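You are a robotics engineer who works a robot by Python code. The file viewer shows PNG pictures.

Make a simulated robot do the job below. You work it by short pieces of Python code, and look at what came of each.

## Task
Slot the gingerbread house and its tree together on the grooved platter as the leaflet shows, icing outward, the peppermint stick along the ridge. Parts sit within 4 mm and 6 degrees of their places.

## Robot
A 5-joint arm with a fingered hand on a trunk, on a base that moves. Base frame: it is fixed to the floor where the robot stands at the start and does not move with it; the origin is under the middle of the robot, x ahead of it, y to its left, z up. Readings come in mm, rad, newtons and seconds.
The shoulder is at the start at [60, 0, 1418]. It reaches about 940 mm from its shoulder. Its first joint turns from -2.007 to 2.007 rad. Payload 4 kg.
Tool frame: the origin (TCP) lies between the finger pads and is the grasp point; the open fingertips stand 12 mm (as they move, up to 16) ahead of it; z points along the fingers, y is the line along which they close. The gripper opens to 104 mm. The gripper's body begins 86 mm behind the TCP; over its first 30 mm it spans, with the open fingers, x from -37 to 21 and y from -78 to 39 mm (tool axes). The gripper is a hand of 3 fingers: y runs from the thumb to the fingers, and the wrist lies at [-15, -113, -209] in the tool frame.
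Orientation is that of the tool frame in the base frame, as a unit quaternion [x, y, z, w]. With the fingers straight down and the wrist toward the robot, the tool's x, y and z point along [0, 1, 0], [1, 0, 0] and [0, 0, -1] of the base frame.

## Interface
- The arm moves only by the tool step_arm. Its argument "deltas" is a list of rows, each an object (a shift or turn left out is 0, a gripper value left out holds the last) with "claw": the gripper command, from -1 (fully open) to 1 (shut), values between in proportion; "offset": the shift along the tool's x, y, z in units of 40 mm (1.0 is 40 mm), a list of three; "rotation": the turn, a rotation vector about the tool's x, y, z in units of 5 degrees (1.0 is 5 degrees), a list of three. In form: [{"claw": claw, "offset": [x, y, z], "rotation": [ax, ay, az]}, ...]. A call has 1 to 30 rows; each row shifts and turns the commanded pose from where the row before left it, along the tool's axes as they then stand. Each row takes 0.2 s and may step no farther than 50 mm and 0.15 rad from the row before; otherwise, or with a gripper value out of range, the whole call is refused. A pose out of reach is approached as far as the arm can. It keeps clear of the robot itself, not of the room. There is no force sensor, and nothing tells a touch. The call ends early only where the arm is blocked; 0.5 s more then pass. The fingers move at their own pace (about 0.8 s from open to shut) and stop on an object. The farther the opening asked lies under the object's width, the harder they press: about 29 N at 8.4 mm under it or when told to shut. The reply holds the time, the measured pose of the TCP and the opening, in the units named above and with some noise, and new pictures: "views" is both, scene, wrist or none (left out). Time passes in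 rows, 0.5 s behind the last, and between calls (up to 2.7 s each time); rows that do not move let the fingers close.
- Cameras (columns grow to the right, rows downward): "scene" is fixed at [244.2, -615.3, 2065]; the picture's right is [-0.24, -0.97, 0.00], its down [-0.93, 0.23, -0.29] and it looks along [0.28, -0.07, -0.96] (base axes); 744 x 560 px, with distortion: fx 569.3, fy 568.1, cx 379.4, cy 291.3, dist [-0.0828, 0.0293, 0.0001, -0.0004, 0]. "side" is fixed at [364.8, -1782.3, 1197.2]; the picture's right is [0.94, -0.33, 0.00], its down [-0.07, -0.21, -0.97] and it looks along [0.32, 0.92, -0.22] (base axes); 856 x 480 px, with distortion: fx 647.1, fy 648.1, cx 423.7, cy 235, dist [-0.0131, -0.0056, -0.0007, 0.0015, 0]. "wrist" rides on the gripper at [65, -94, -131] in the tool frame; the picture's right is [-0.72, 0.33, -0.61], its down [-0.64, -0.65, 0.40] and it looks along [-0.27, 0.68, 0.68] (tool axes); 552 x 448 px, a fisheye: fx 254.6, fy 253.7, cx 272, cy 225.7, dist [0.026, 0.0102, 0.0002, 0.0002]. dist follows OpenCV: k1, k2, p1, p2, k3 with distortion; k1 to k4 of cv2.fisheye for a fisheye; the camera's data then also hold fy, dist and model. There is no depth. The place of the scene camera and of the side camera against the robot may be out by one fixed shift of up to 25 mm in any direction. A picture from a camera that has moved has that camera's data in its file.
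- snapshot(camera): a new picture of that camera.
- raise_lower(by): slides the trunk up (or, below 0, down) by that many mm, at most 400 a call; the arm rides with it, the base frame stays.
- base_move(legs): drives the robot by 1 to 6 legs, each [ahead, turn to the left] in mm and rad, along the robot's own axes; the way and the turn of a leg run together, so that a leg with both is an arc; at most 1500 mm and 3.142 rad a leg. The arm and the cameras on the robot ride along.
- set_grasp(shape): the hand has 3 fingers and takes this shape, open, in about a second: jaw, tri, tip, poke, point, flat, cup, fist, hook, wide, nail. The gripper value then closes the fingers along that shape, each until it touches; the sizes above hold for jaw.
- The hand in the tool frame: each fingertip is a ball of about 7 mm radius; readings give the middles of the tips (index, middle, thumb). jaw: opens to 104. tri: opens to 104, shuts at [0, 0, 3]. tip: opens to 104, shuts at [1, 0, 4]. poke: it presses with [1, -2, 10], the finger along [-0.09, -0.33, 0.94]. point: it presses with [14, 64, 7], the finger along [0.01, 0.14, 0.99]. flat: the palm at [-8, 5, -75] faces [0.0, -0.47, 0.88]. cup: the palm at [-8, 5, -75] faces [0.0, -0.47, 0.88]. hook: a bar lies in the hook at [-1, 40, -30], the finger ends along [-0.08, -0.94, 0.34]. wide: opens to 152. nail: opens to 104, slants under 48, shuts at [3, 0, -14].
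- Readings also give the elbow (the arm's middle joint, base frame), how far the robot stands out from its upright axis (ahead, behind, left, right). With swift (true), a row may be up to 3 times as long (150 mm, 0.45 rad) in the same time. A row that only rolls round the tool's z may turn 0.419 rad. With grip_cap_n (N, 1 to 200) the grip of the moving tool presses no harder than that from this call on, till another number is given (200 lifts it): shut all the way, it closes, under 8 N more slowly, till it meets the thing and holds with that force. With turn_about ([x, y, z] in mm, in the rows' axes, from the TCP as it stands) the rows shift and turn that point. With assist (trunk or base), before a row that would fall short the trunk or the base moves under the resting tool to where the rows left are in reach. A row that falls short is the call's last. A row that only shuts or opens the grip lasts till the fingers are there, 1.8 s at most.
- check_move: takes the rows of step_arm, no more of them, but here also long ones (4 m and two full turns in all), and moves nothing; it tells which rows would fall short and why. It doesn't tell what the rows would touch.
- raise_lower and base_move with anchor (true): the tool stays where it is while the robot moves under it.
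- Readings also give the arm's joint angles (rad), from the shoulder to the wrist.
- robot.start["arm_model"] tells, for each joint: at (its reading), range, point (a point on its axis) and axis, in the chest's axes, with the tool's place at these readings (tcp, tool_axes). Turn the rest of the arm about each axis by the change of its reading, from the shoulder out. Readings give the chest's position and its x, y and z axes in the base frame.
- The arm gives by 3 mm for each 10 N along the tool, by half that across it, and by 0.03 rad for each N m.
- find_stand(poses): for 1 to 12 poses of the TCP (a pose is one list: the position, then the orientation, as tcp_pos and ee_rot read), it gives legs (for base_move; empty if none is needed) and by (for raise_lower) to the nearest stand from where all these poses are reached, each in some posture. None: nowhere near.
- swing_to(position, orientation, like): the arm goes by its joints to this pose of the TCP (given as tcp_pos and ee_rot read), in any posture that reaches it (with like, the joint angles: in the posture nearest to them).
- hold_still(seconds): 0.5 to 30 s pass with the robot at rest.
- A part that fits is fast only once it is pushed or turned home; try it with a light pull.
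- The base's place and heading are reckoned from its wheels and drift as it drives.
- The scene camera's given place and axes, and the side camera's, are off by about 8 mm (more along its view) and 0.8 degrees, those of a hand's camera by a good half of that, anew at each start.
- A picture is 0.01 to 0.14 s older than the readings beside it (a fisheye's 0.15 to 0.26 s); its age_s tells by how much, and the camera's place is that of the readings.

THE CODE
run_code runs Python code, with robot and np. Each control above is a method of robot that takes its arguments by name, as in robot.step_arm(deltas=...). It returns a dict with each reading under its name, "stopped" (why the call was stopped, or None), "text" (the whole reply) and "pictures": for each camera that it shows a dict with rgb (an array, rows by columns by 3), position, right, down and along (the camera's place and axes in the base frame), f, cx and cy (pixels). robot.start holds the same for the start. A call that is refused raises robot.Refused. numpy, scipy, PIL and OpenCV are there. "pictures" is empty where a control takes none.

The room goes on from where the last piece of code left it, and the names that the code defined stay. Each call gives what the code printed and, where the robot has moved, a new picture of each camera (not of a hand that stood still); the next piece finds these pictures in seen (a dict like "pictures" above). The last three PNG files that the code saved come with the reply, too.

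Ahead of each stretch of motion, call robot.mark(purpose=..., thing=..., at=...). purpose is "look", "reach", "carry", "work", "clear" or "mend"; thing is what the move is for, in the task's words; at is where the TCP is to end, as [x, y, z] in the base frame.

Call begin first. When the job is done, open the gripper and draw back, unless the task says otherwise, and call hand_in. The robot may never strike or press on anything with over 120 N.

Request:
begin()

```text
The code runs in /workdir/runs/start0.
time: 0.0
tcp_pos: [309.9, -137.5, 955.1]
ee_rot: [0.857, 0.454, 0.137, 0.203]
grip_width: 103.4
shape: jaw
fingertips: [[6.0, 58.5, 2.6], [-11.4, 59.5, 3.5], [-0.3, -59.3, 2.0]]
joint angles: [0.562, 1.684, 0.0, 2.328, 0.0, -2.011, 0.056]
elbow: [339.2, -174.4, 1344.0]
trunk travel left (down, up): [-931.0, 59.0]
robot x, y, heading: [-1.1, 3.3, 0.005]
stands out: [426.0, 286.0, 326.0, 326.0]
chest position: [1.2, 1.3, 1416.6]
chest axes: [[1.0, 0.0, 0.0], [0.0, 1.0, 0.0], [0.0, 0.0, 1.0]]
at 0 s; pictures: scene, wrist, side
```

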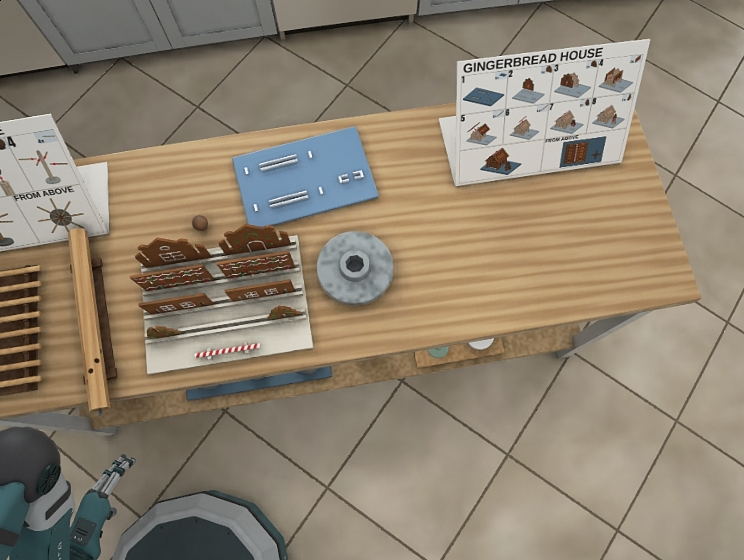

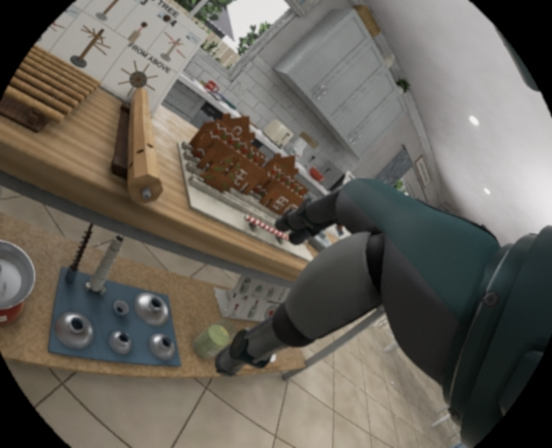

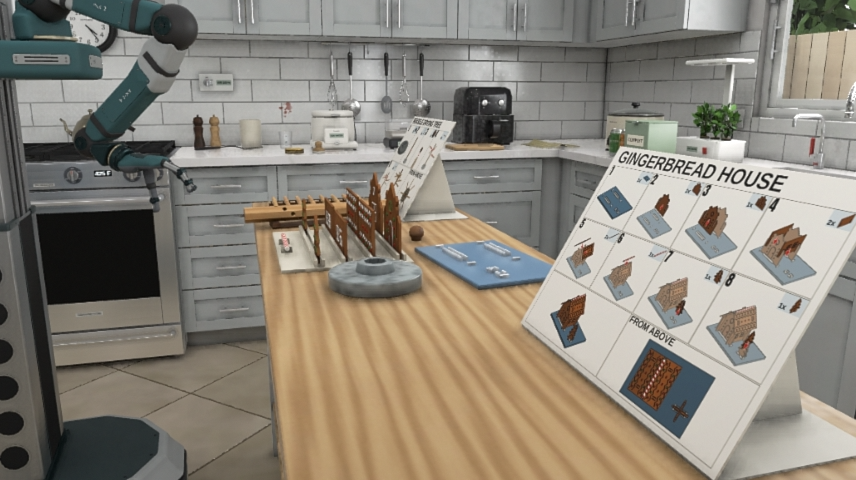

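```python
import json, cv2
from PIL import Image
S=robot.start
for k,v in S.items():
    if k!='pictures': print(k, v)
for k,p in S['pictures'].items():
    print(k,{a:(b if a!='rgb' else b.shape) for a,b in p.items()})
def crop(img,x0,y0,x1,y1,s,name):
    c=img[y0:y1,x0:x1]
    c=cv2.resize(c,None,fx=s,fy=s,interpolation=cv2.INTER_CUBIC)
    Image.fromarray(c).save(name)
crop(S['pictures']['scene']['rgb'],440,30,660,200,6,'a.png')
crop(S['pictures']['side']['rgb'],510,140,856,480,4,'b.png')
crop(S['pictures']['scene']['rgb'],120,110,410,390,5,'c.png')
```

```text
stopped None
text time: 0.0
tcp_pos: [309.9, -137.5, 955.1]
ee_rot: [0.857, 0.454, 0.137, 0.203]
grip_width: 103.4
shape: jaw
fingertips: [[6.0, 58.5, 2.6], [-11.4, 59.5, 3.5], [-0.3, -59.3, 2.0]]
joint angles: [0.562, 1.684, 0.0, 2.328, 0.0, -2.011, 0.056]
elbow: [339.2, -174.4, 1344.0]
trunk travel left (down, up): [-931.0, 59.0]
robot x, y, heading: [-1.1, 3.3, 0.005]
stands out: [426.0, 286.0, 326.0, 326.0]
chest position: [1.2, 1.3, 1416.6]
chest axes: [[1.0, 0.0, 0.0], [0.0, 1.0, 0.0], [0.0, 0.0, 1.0]]
time 0.0
tcp_pos [309.9, -137.5, 955.1]
ee_rot [0.857, 0.454, 0.137, 0.203]
grip_width 103.4
shape jaw
fingertips [[6.0, 58.5, 2.6], [-11.4, 59.5, 3.5], [-0.3, -59.3, 2.0]]
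joint angles [0.562, 1.684, 0.0, 2.328, 0.0, -2.011, 0.056]
elbow [339.2, -174.4, 1344.0]
trunk travel left (down, up) [-931.0, 59.0]
robot x, y, heading [-1.1, 3.3, 0.005]
stands out [426.0, 286.0, 326.0, 326.0]
chest position [1.2, 1.3, 1416.6]
chest axes [[1.0, 0.0, 0.0], [0.0, 1.0, 0.0], [0.0, 0.0, 1.0]]
arm_model {'at': [0.56147, 1.68494, 0.0, 2.32809, 0.0, -2.0101, 0.05533], 'range': [[-1.95477, 1.95477], [-0.31416, 2.70526], [0.0, 0.0], [0.03491, 2.56563], [0.0, 0.0], [-2.00713, 2.00713], [-3.00197, 3.00197]], 'point': [[60.0, 0.0, -99.9], [60.0, 0.0, 0.1], [145.6, -53.9, -11.5], [341.8, -177.3, -75.7], [288.6, -143.8, -177.4], [132.4, -45.6, -332.6], [186.2, -79.4, -361.9]], 'axis': [[0.0, 0.0, -1.0], [0.5324, 0.8465, 0.0], [0.0, 0.0, 0.0], [0.5324, 0.8465, 0.0], [0.0, 0.0, 0.0], [0.5324, 0.8465, 0.0], [0.7687, -0.4834, -0.4189]], 'slides': [False, False, False, False, False, False, False], 'tcp': [310.2, -137.3, -462.4], 'tool_axes': [[0.5512, 0.8328, 0.0503], [0.7218, -0.5062, 0.472], [0.4186, -0.2239, -0.8802]]}
scene {'position': array([ 244.2, -615.3, 2065. ]), 'right': array([-0.2373, -0.9714,  0.    ]), 'down': array([-0.9309,  0.2274, -0.2858]), 'along': array([ 0.2776, -0.0678, -0.9583]), 'f': 569.3, 'cx': 379.4, 'cy': 291.3, 'fy': 568.1, 'dist': array([-0.0828,  0.0293,  0.0001, -0.0004,  0.    ]), 'model': 'radial', 'age_s': 0.064, 'rgb': (560, 744, 3)}
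wrist {'position': array([ 223.4,   -5.9, 1029.2]), 'right': array([-0.4181, -0.6261,  0.6582]), 'down': array([-0.656 , -0.2932, -0.6954]), 'along': array([ 0.6284, -0.7226, -0.2881]), 'f': 254.6, 'cx': 272.0, 'cy': 225.7, 'fy': 253.7, 'dist': array([0.026 , 0.0102, 0.0002, 0.0002]), 'model': 'fisheye', 'age_s': 0.219, 'rgb': (448, 552, 3)}
side {'position': array([  364.8, -1782.3,  1197.2]), 'right': array([ 0.9438, -0.3304,  0.    ]), 'down': array([-0.0734, -0.2097, -0.975 ]), 'along': array([ 0.3221,  0.9203, -0.2222]), 'f': 647.1, 'cx': 423.7, 'cy': 235.0, 'fy': 648.1, 'dist': array([-0.0131, -0.0056, -0.0007,  0.0015,  0.    ]), 'model': 'radial', 'age_s': 0.06, 'rgb': (480, 856, 3)}
at 0 s; pictures: a.png, b.png, c.png
```

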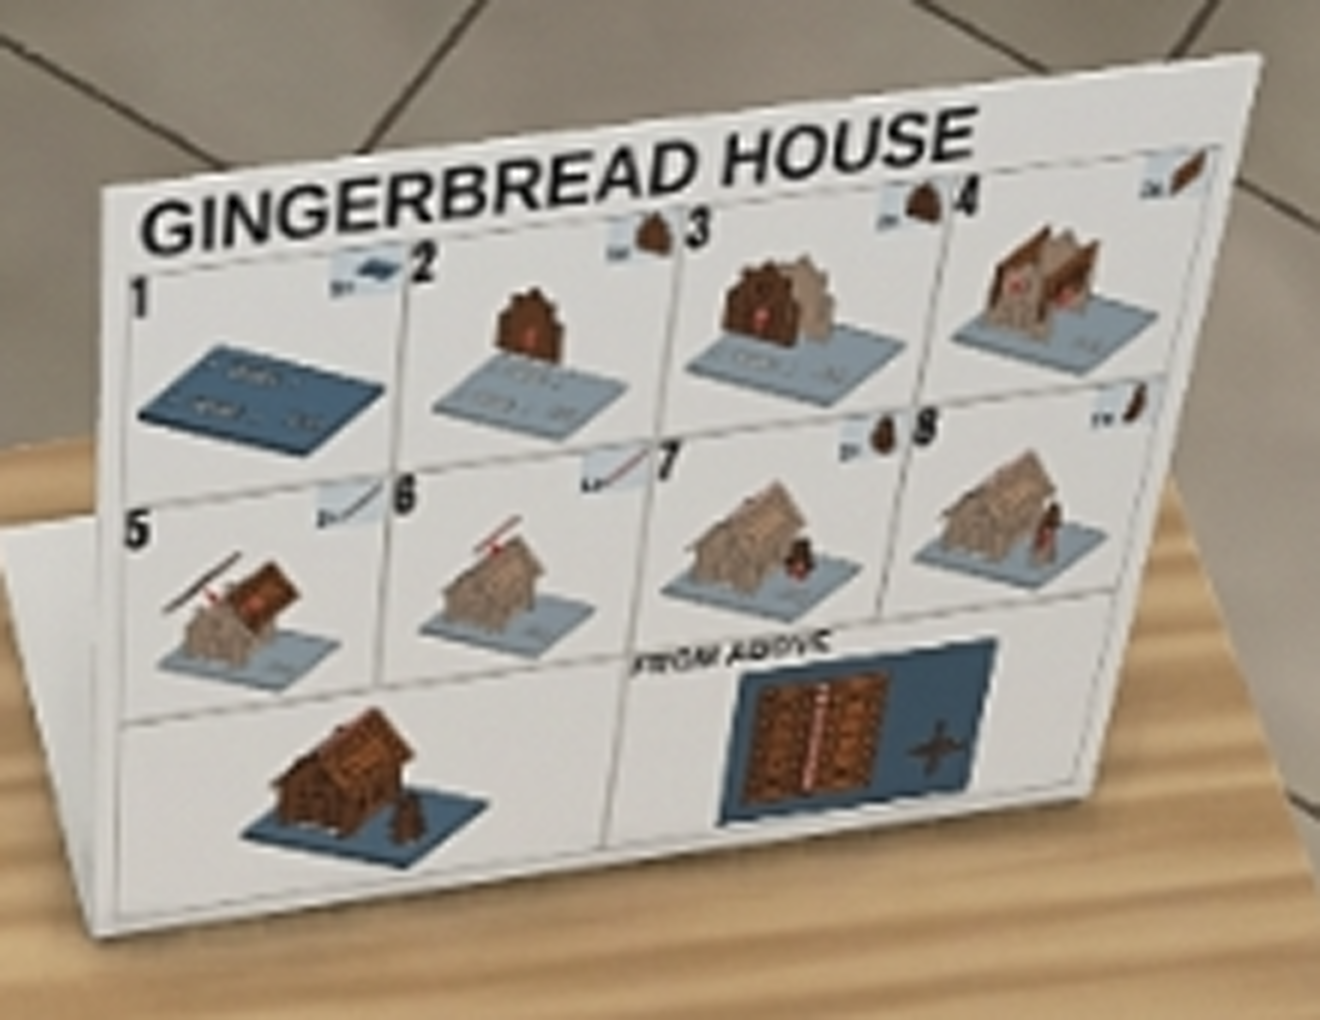

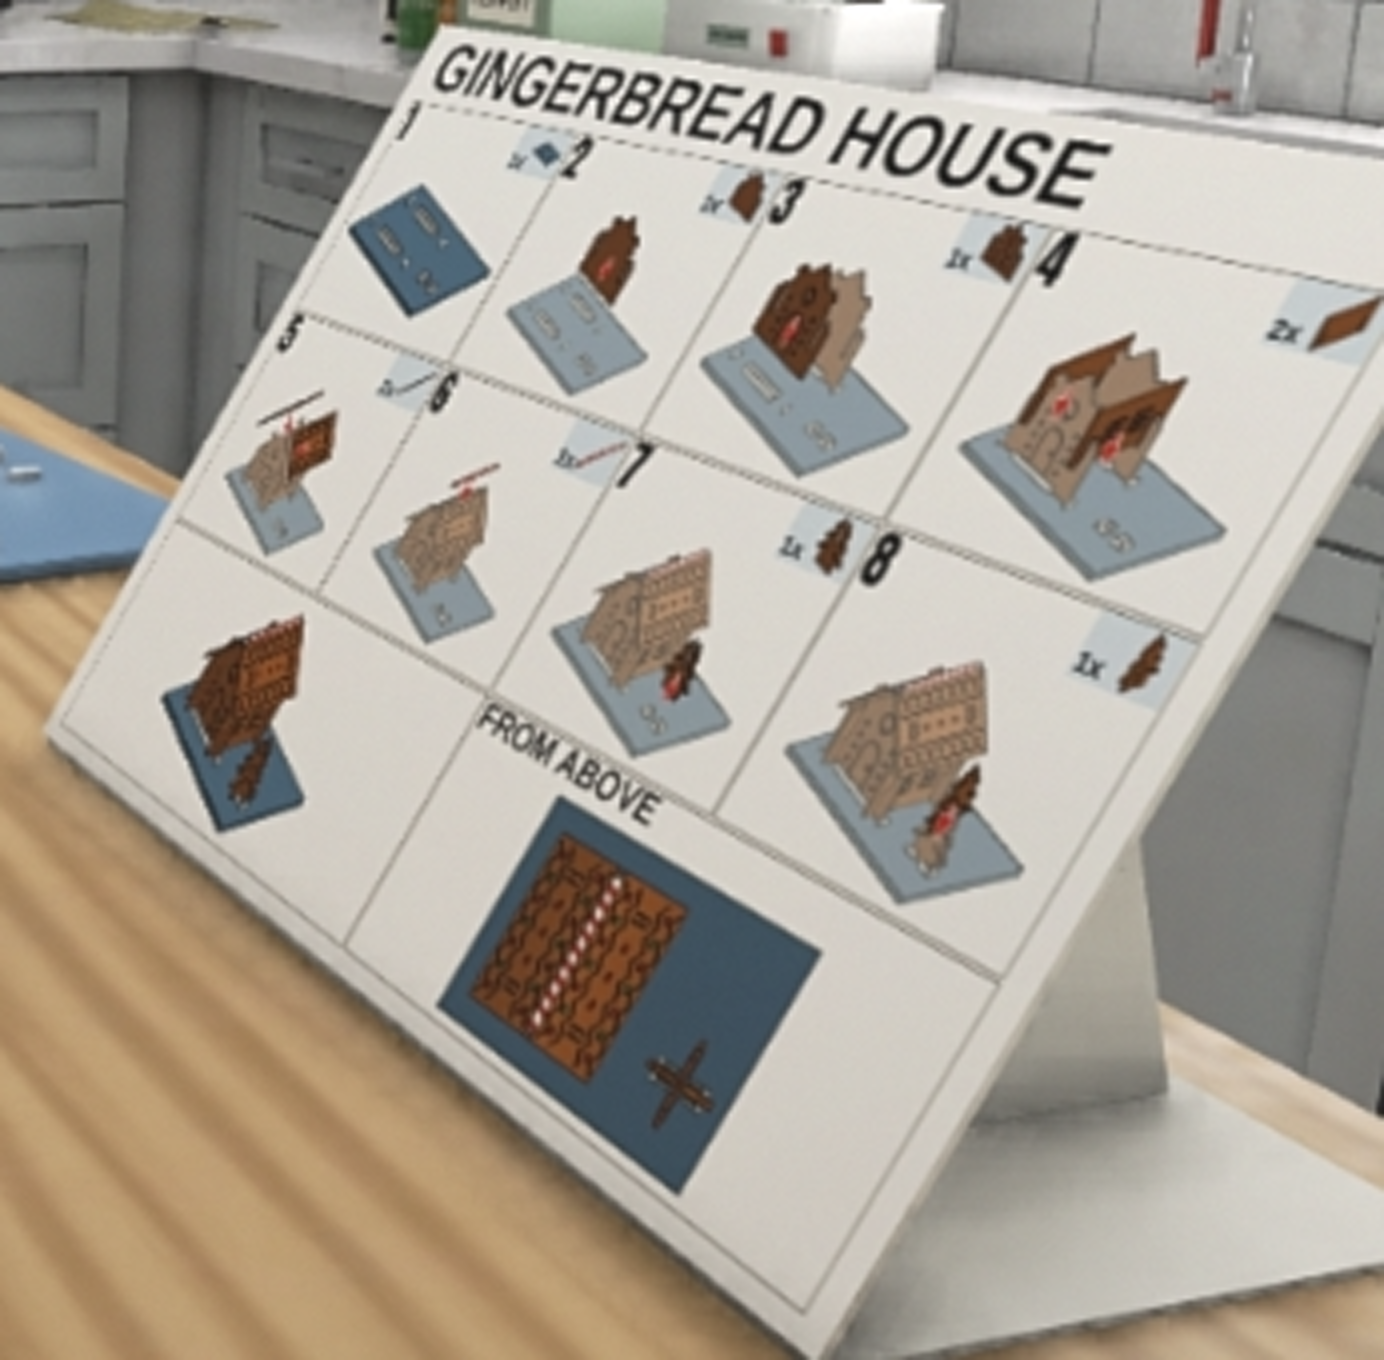

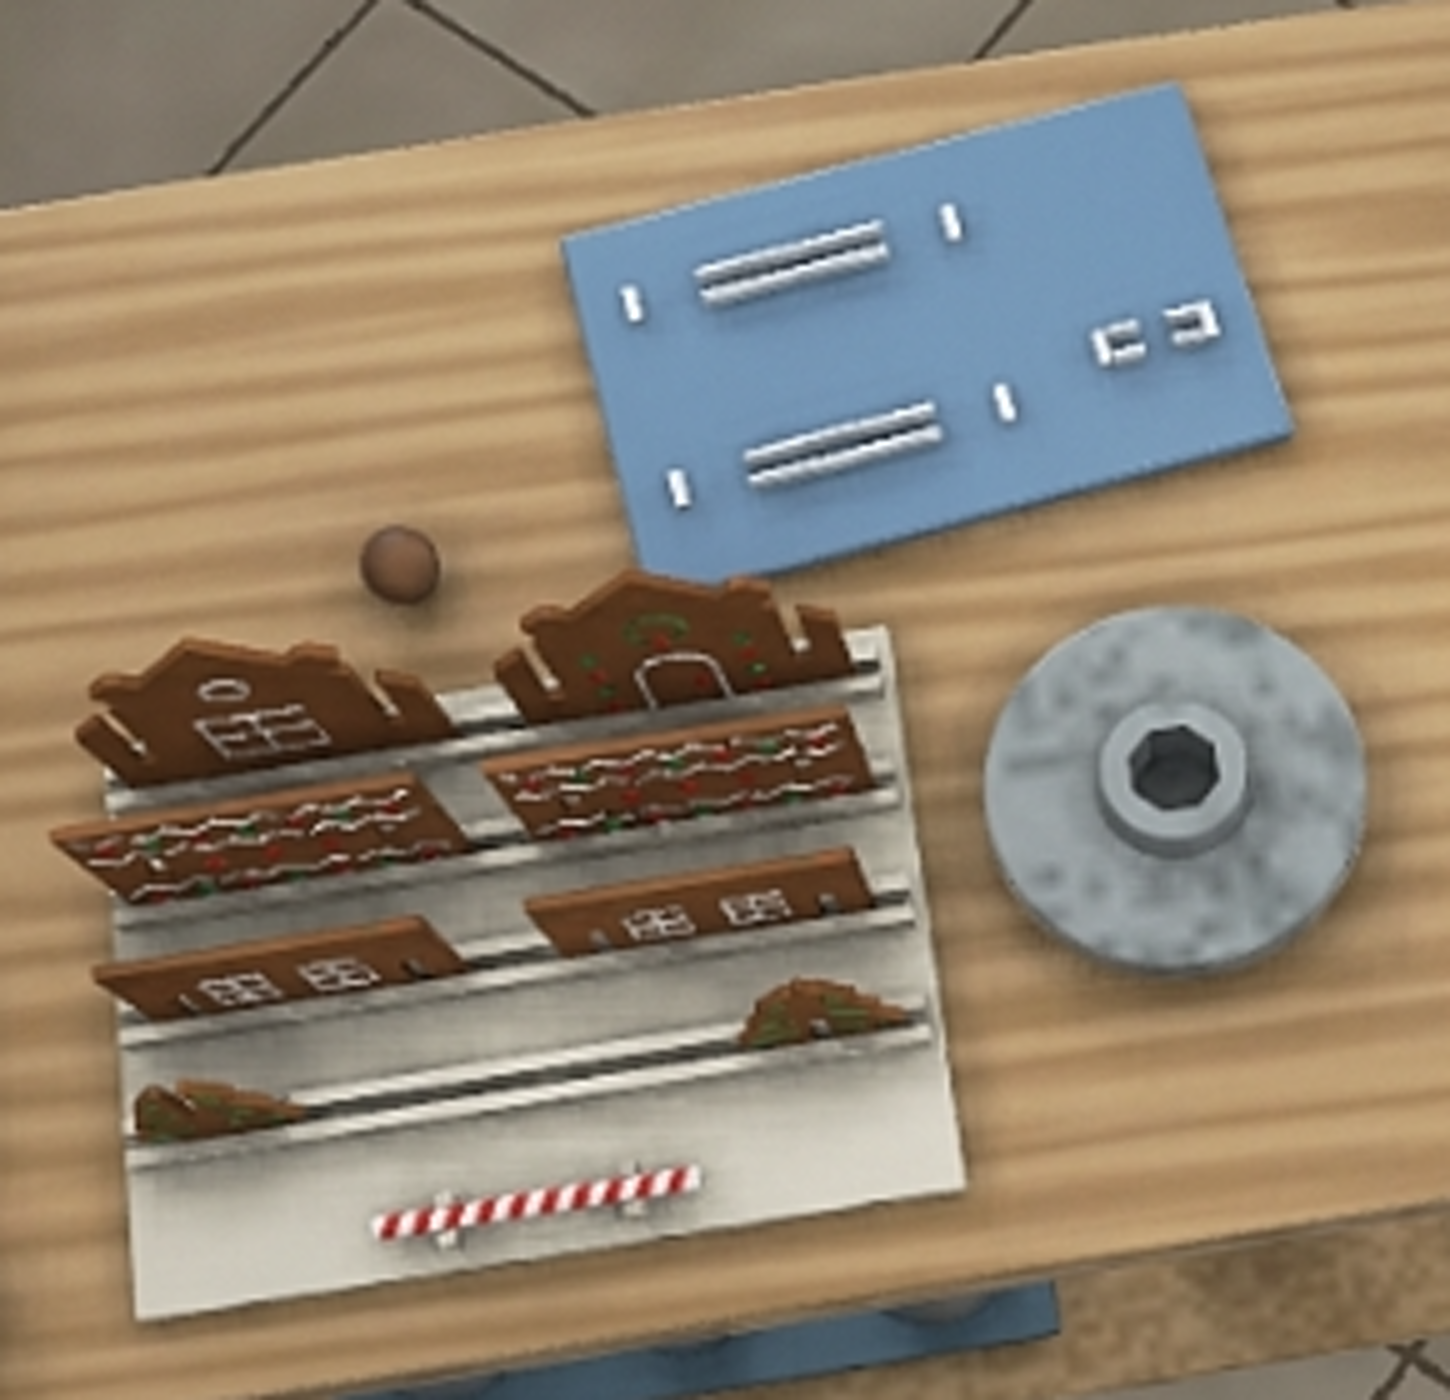

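```python
import time
def snap(cam,n=1):
    acc=None
    for i in range(n):
        r=robot.snapshot(camera=cam)
        p=r['pictures'][cam]
        acc=p['rgb'].astype(np.float64) if acc is None else acc+p['rgb']
    p=dict(p); p['rgb']=np.clip(acc/n+0.5,0,255).astype(np.uint8); p['fl']=acc/n
    return p,r
sc0,r=snap('scene',8); print(r['text'])
sd0,r=snap('side',8)
wr0,r=snap('wrist',8)
def crop(img,x0,y0,x1,y1,s,name,gamma=1.0):
    c=img[y0:y1,x0:x1].astype(np.float32)
    c=cv2.resize(c,None,fx=s,fy=s,interpolation=cv2.INTER_LANCZOS4)
    c=255*(np.clip(c,0,255)/255)**gamma
    Image.fromarray(c.astype(np.uint8)).save(name)
crop(sd0['fl'],235,155,560,310,5,'a.png',0.8)
crop(wr0['fl'],160,95,330,260,8,'b.png',0.7)
crop(sd0['fl'],690,190,830,390,7,'c.png')
```

```text
taken
at 0 s; pictures: a.png, b.png, c.png
```

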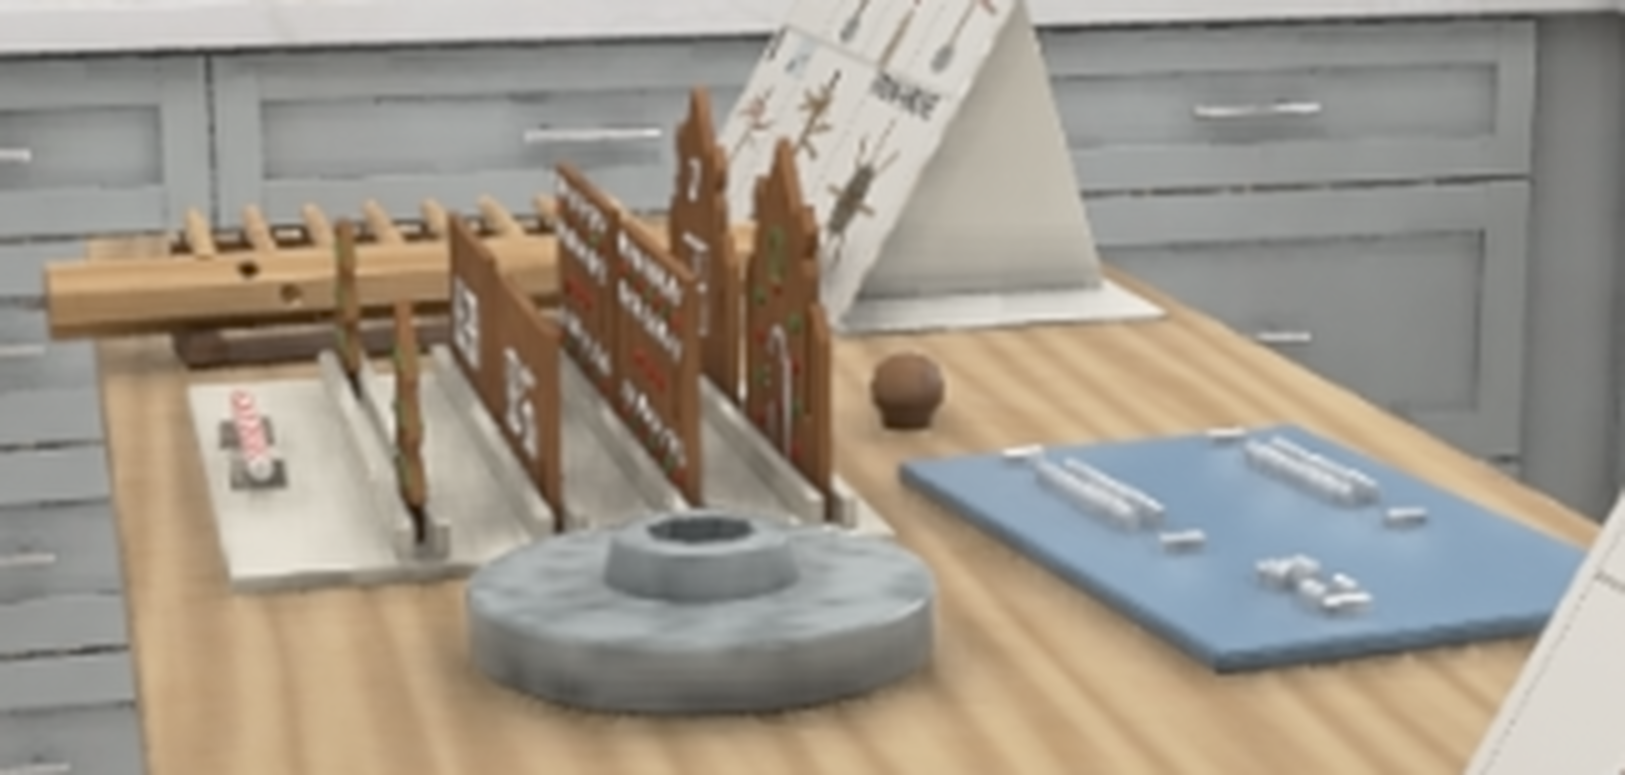

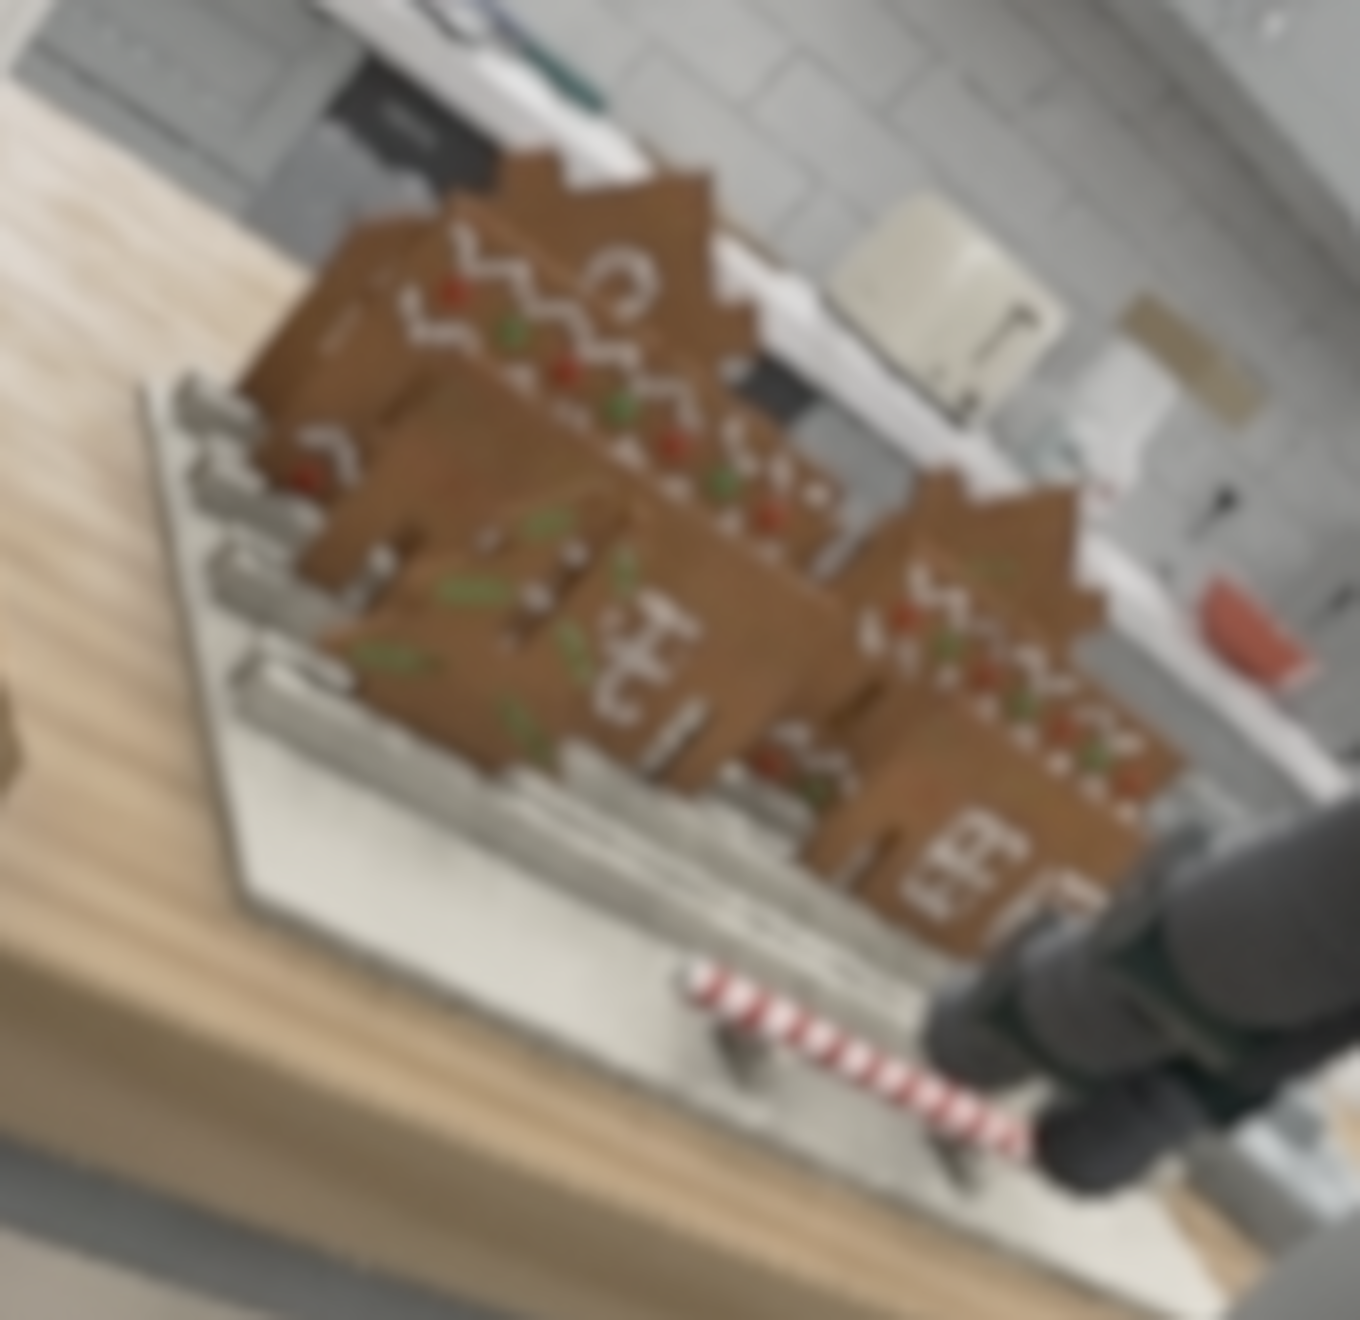

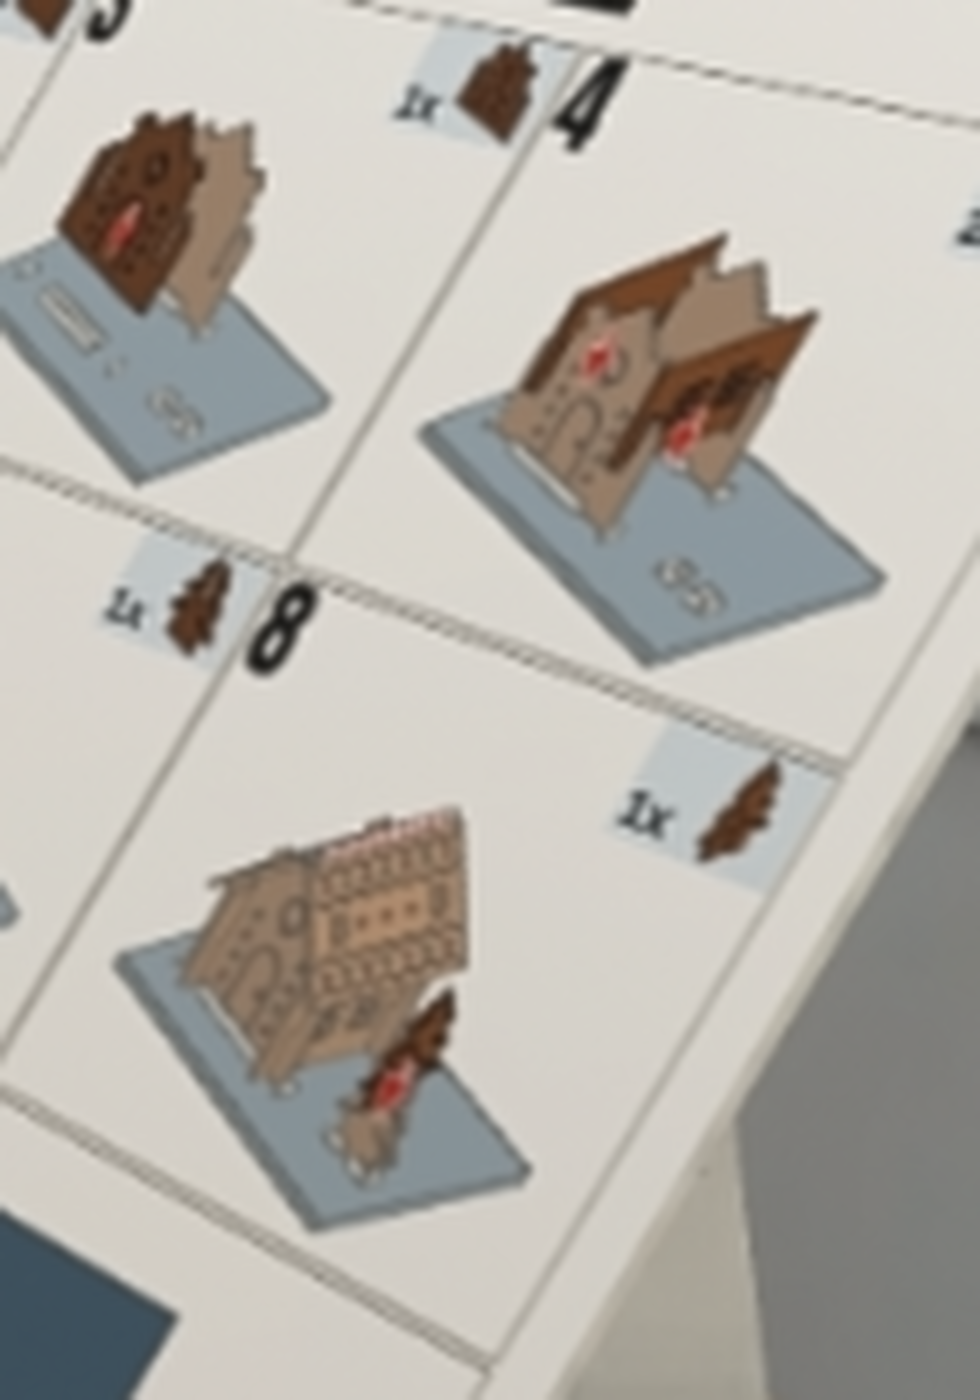

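```python
from scipy.spatial.transform import Rotation as Rot
from scipy.optimize import least_squares
np.set_printoptions(precision=3,suppress=True,linewidth=160)
ims=[]
for i in range(5):
    r=robot.snapshot(camera='wrist'); p=r['pictures']['wrist']
    print(p['position'],p['right'],p['along'],p['age_s']); ims.append(p['rgb'].astype(float))
print(r.keys())
print('noise',np.std(ims[0]-ims[1])/1.414)
ims=[robot.snapshot(camera='scene')['pictures']['scene']['rgb'].astype(float) for i in range(2)]
print('noise',np.std(ims[0]-ims[1])/1.414)
ims=[robot.snapshot(camera='side')['pictures']['side']['rgb'].astype(float) for i in range(2)]
print('noise',np.std(ims[0]-ims[1])/1.414)
print([a for a in dir(robot) if not a.startswith('_')])
import os; print(os.getcwd(), os.cpu_count())
```

```text
[ 223.4   -5.9 1029.2] [-0.418 -0.626  0.658] [ 0.628 -0.723 -0.288] 0.219
[ 223.4   -5.9 1029.2] [-0.418 -0.626  0.658] [ 0.628 -0.723 -0.288] 0.219
[ 223.4   -5.9 1029.2] [-0.418 -0.626  0.658] [ 0.628 -0.723 -0.288] 0.219
[ 223.4   -5.9 1029.2] [-0.418 -0.626  0.658] [ 0.628 -0.723 -0.288] 0.219
[ 223.4   -5.9 1029.2] [-0.418 -0.626  0.658] [ 0.628 -0.723 -0.288] 0.219
dict_keys(['stopped', 'text', 'taken', 'pictures'])
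noise 1.2454336826127201
noise 0.7721027218840891
noise 0.7952824045395738
['Refused', 'start']
/workdir/runs/start0 2
at 0 s; pictures: none, as the robot has not moved
```

```python
def orth(M):
    U,s,Vt=np.linalg.svd(M); return U@Vt
class Cam:
    def __init__(s,p):
        s.pos=np.array(p['position'],float); s.R=orth(np.stack([p['right'],p['down'],p['along']],1).astype(float))
        s.f=p['f']; s.fy=p['fy']; s.cx=p['cx']; s.cy=p['cy']; s.d=np.array(p['dist'],float); s.model=p['model']
        s.img=p.get('fl',p['rgb']).astype(np.float32)
    def copy(s,pos=None,R=None):
        import copy; c=copy.copy(s)
        if pos is not None: c.pos=np.array(pos,float)
        if R is not None: c.R=np.array(R,float)
        return c
    def projc(s,X):
        if s.model=='fisheye':
            r=np.hypot(X[:,0],X[:,1])+1e-12; th=np.arctan2(r,X[:,2]); k=s.d
            td=th*(1+k[0]*th**2+k[1]*th**4+k[2]*th**6+k[3]*th**8)
            x=X[:,0]/r*td; y=X[:,1]/r*td
        else:
            a=X[:,0]/X[:,2]; b=X[:,1]/X[:,2]; r2=a*a+b*b; k1,k2,p1,p2,k3=s.d
            g=1+k1*r2+k2*r2**2+k3*r2**3
            x=a*g+2*p1*a*b+p2*(r2+2*a*a); y=b*g+p1*(r2+2*b*b)+2*p2*a*b
        return np.stack([s.f*x+s.cx,s.fy*y+s.cy],1)
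    def proj(s,P):
        P=np.asarray(P,float); o=s.projc((P.reshape(-1,3)-s.pos)@s.R)
        return o.reshape(P.shape[:-1]+(2,))
    def ray(s,uv):
        uv=np.asarray(uv,float); sh=uv.shape[:-1]; uv=uv.reshape(-1,2)
        x=(uv[:,0]-s.cx)/s.f; y=(uv[:,1]-s.cy)/s.fy
        if s.model=='fisheye':
            td=np.hypot(x,y)+1e-12; th=td.copy(); k=s.d
            for _ in range(20): th=td/(1+k[0]*th**2+k[1]*th**4+k[2]*th**6+k[3]*th**8)
            D=np.stack([x/td*np.sin(th),y/td*np.sin(th),np.cos(th)],1)
        else:
            a=x.copy(); b=y.copy(); k1,k2,p1,p2,k3=s.d
            for _ in range(20):
                r2=a*a+b*b; g=1+k1*r2+k2*r2**2+k3*r2**3
                a,b=(x-2*p1*a*b-p2*(r2+2*a*a))/g,(y-p1*(r2+2*b*b)-2*p2*a*b)/g
            D=np.stack([a,b,np.ones_like(a)],1); D/=np.linalg.norm(D,axis=1,keepdims=True)
        return (D@s.R.T).reshape(sh+(3,))
    def onplane(s,uv,p0,n):
        D=s.ray(uv); t=((np.array(p0)-s.pos)@np.array(n,float))/(D@np.array(n,float)); return s.pos+D*np.asarray(t)[...,None]
    def onz(s,uv,z): return s.onplane(uv,[0,0,z],[0,0,1])
def tri(obs):
    A=np.zeros((3,3)); b=np.zeros(3)
    for c,uv in obs:
        d=c.ray(uv); M=np.eye(3)-np.outer(d,d); A+=M; b+=M@c.pos
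    X=np.linalg.solve(A,b)
    return X,[np.round(c.proj(X)-uv,1) for c,uv in obs]
SC=Cam(sc0); SD=Cam(sd0); W0=Cam(wr0)
def view(c,x0,y0,x1,y1,s,name,gamma=1.0,grid=10,pts=None,lines=None,img=None):
    im=c.img if img is None else img
    M=np.array([[1/s,0,x0],[0,1/s,y0]],float)
    o=cv2.warpAffine(im,M,(int((x1-x0)*s),int((y1-y0)*s)),flags=cv2.INTER_CUBIC|cv2.WARP_INVERSE_MAP)
    o=np.ascontiguousarray((255*(np.clip(o,0,255)/255)**gamma).astype(np.uint8))
    if grid:
        for x in range(int(np.ceil(x0/grid))*grid,int(x1),grid):
            X=int((x-x0)*s); cv2.line(o,(X,0),(X,8),(255,255,0),1); cv2.putText(o,str(x),(X-12,20),0,0.4,(255,255,0),1)
        for y in range(int(np.ceil(y0/grid))*grid,int(y1),grid):
            Y=int((y-y0)*s); cv2.line(o,(0,Y),(8,Y),(255,255,0),1); cv2.putText(o,str(y),(10,Y+4),0,0.4,(255,255,0),1)
    if lines is not None:
        for L in lines:
            col=(0,255,0)
            if isinstance(L,tuple): L,col=L
            L=np.asarray(L,float); P=np.concatenate([np.linspace(L[i],L[i+1],8) for i in range(len(L)-1)])
            uv=(c.proj(P)-[x0,y0])*s
            cv2.polylines(o,[np.round(np.clip(uv,-1e5,1e5)*16).astype(np.int32)],False,col,1,cv2.LINE_AA,4)
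    if pts is not None:
        for uv in (c.proj(np.array(pts,float).reshape(-1,3))-[x0,y0])*s:
            cv2.drawMarker(o,tuple(int(round(a)) for a in uv),(255,0,255),cv2.MARKER_CROSS,9,1)
    if name: Image.fromarray(o).save(name)
    return o
# first guesses from the enlarged pictures (crop px -> picture px)
def csc(x,y): return np.array([120+(x+.5)/5-.5,110+(y+.5)/5-.5])
def csd(x,y): return np.array([235+(x+.5)/5-.5,155+(y+.5)/5-.5])
def cw(x,y): return np.array([160+(x+.5)/8-.5,95+(y+.5)/8-.5])
for n,o in dict(
 platNR=[(SC,csc(1293,430)),(SD,csd(1218,657))],
 platFL=[(SC,csc(562,242)),(SD,csd(1285,425))],
 rackNL=[(SC,csc(137,1320)),(SD,csd(190,385)),(W0,cw(250,885))],
 rackNR=[(SC,csc(965,1186)),(SD,csd(232,577))],
 apexB=[(SC,csc(186,642)),(SD,csd(700,88)),(W0,cw(710,175))],
 apexF=[(SC,csc(634,572)),(SD,csd(783,140)),(W0,cw(1078,487))],
 ball=[(SC,csc(400,565)),(SD,csd(907,388))],
 stickL=[(SC,csc(378,1228)),(SD,csd(243,400)),(W0,cw(690,975))],
 stickR=[(SC,csc(698,1176)),(SD,csd(260,467))],
 treeB=[(SC,csc(800,982)),(SD,csd(404,303))],
 standtop=[(SC,csc(1174,768)),(SD,csd(702,527))],
).items():
    print(n,*tri(o[:2]), tri(o) if len(o)>2 else '')
```

```text
platNR [ 828.118 -755.062  846.322] [array([ 0. , -0.4]), array([-0.4,  0.2])] 
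platFL [1007.607 -434.361  848.553] [array([-0. ,  0.7]), array([ 0.6, -0.3])] 
rackNL [ 532.271 -167.241  846.704] [array([0.2, 1.4]), array([ 1.2, -0.3])] (array([ 529.051, -181.365,  858.394]), [array([4.7, 0.5]), array([ 0.3, -3.7]), array([-5.6,  0.4])])
rackNR [ 506.727 -530.476  847.092] [array([0.2, 1. ]), array([ 1.1, -0.3])] 
apexB [ 768.421 -277.182  998.992] [array([0.1, 1.1]), array([ 0.9, -0.4])] (array([ 762.042, -289.187, 1006.997]), [array([4.8, 1.1]), array([-0.5, -3. ]), array([-3.5, -1.1])])
apexF [ 754.85  -461.421  999.237] [array([0. , 0.7]), array([ 0.6, -0.3])] (array([ 749.744, -468.614, 1005.199]), [array([3.3, 1. ]), array([-0.7, -2.5]), array([-2.4, -0.7])])
ball [ 853.217 -335.139  856.804] [array([0. , 0.7]), array([ 0.6, -0.3])] 
stickL [ 544.23  -281.298  862.514] [array([0.2, 1.2]), array([ 1.1, -0.3])] (array([ 540.474, -292.858,  873.758]), [array([4.1, 0.7]), array([-0.1, -3.9]), array([-4.8,  0.4])])
stickR [ 533.741 -420.628  863.92 ] [array([0.2, 1.3]), array([ 1.3, -0.4])] 
treeB [ 585.203 -488.93   944.203] [array([0.1, 0.7]), array([ 0.7, -0.2])] 
standtop [ 661.631 -660.782  886.16 ] [array([-0. , -0.1]), array([-0.1,  0.1])]
at 0 s; pictures: none, as the robot has not moved
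```

```python
def rect(c,o,ex,ey,u0,u1,v0,v1,s,name=None,gamma=1.0,grid=20,lines=None,img=None):
    # picture of plane o+u*ex+v*ey ; u to the right, v upward
    o=np.array(o,float); ex=np.array(ex,float); ey=np.array(ey,float)
    U,V=np.meshgrid(u0+np.arange(int((u1-u0)*s))/s, v1-np.arange(int((v1-v0)*s))/s)
    uv=c.proj(o+U[...,None]*ex+V[...,None]*ey).astype(np.float32)
    im=cv2.remap(c.img if img is None else img,uv[...,0],uv[...,1],cv2.INTER_CUBIC)
    im=np.ascontiguousarray((255*(np.clip(im,0,255)/255)**gamma).astype(np.uint8))
    if grid:
        for u in range(int(np.ceil(u0/grid))*grid,int(u1),grid):
            X=int(round((u-u0)*s)); cv2.line(im,(X,0),(X,8),(255,255,0),1); cv2.putText(im,str(u),(X-12,20),0,0.4,(255,255,0),1)
        for v in range(int(np.ceil(v0/grid))*grid,int(v1),grid):
            Y=int(round((v1-v)*s)); cv2.line(im,(0,Y),(8,Y),(255,255,0),1); cv2.putText(im,str(v),(10,Y+4),0,0.4,(255,255,0),1)
    if lines is not None:
        for L in lines:
            col=(0,255,0)
            if isinstance(L,tuple): L,col=L
            L=np.array(L,float); q=np.stack([(L[:,0]-u0)*s,(v1-L[:,1])*s],1)
            cv2.polylines(im,[np.round(q*16).astype(np.int32)],False,col,1,cv2.LINE_AA,4)
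    if name: Image.fromarray(im).save(name)
    return im
rect(SC,[0,0,845],[0,-1,0],[1,0,0],-200,1600,200,1250,0.85,'a.png',grid=100)
# leaflet
def sc2(x,y): return np.array([440+(x+.5)/6-.5,30+(y+.5)/6-.5])
def sd2(x,y): return np.array([510+(x+.5)/4-.5,140+(y+.5)/4-.5])
TL,e=tri([(SC,sc2(103,188)),(SD,sd2(440,25))]);print(TL,e)
BL,e=tri([(SC,sc2(97,938)),(SD,sd2(45,735))]);print(BL,e)
BR,e=tri([(SC,sc2(1088,795)),(SD,sd2(815,1365))]);print(BR,e)
ex=(BR-BL)/np.linalg.norm(BR-BL); ey=TL-BL; ey-=ex*(ey@ex); H=np.linalg.norm(ey); ey/=H; Wd=np.linalg.norm(BR-BL); print(Wd,H)
rect(SD,BL,ex,ey,-5,Wd+5,-5,H+5,4,'b.png',grid=0)
rect(SC,BL,ex,ey,-5,Wd+5,-5,H+5,4,'c.png',grid=0)
LEAF=(BL,ex,ey)
```

```text
[ 963.477 -954.104 1108.716] [array([ 0.6, -2.1]), array([-2.4,  1.8])]
[ 814.192 -942.407  841.736] [array([ 0.1, -1.4]), array([-1.9,  1. ])]
[  789.867 -1364.583   836.722] [array([ 0.7, -3. ]), array([-7.4,  3.6])]
422.90633870718653 306.10604844108616
at 0 s; pictures: a.png, b.png, c.png
```

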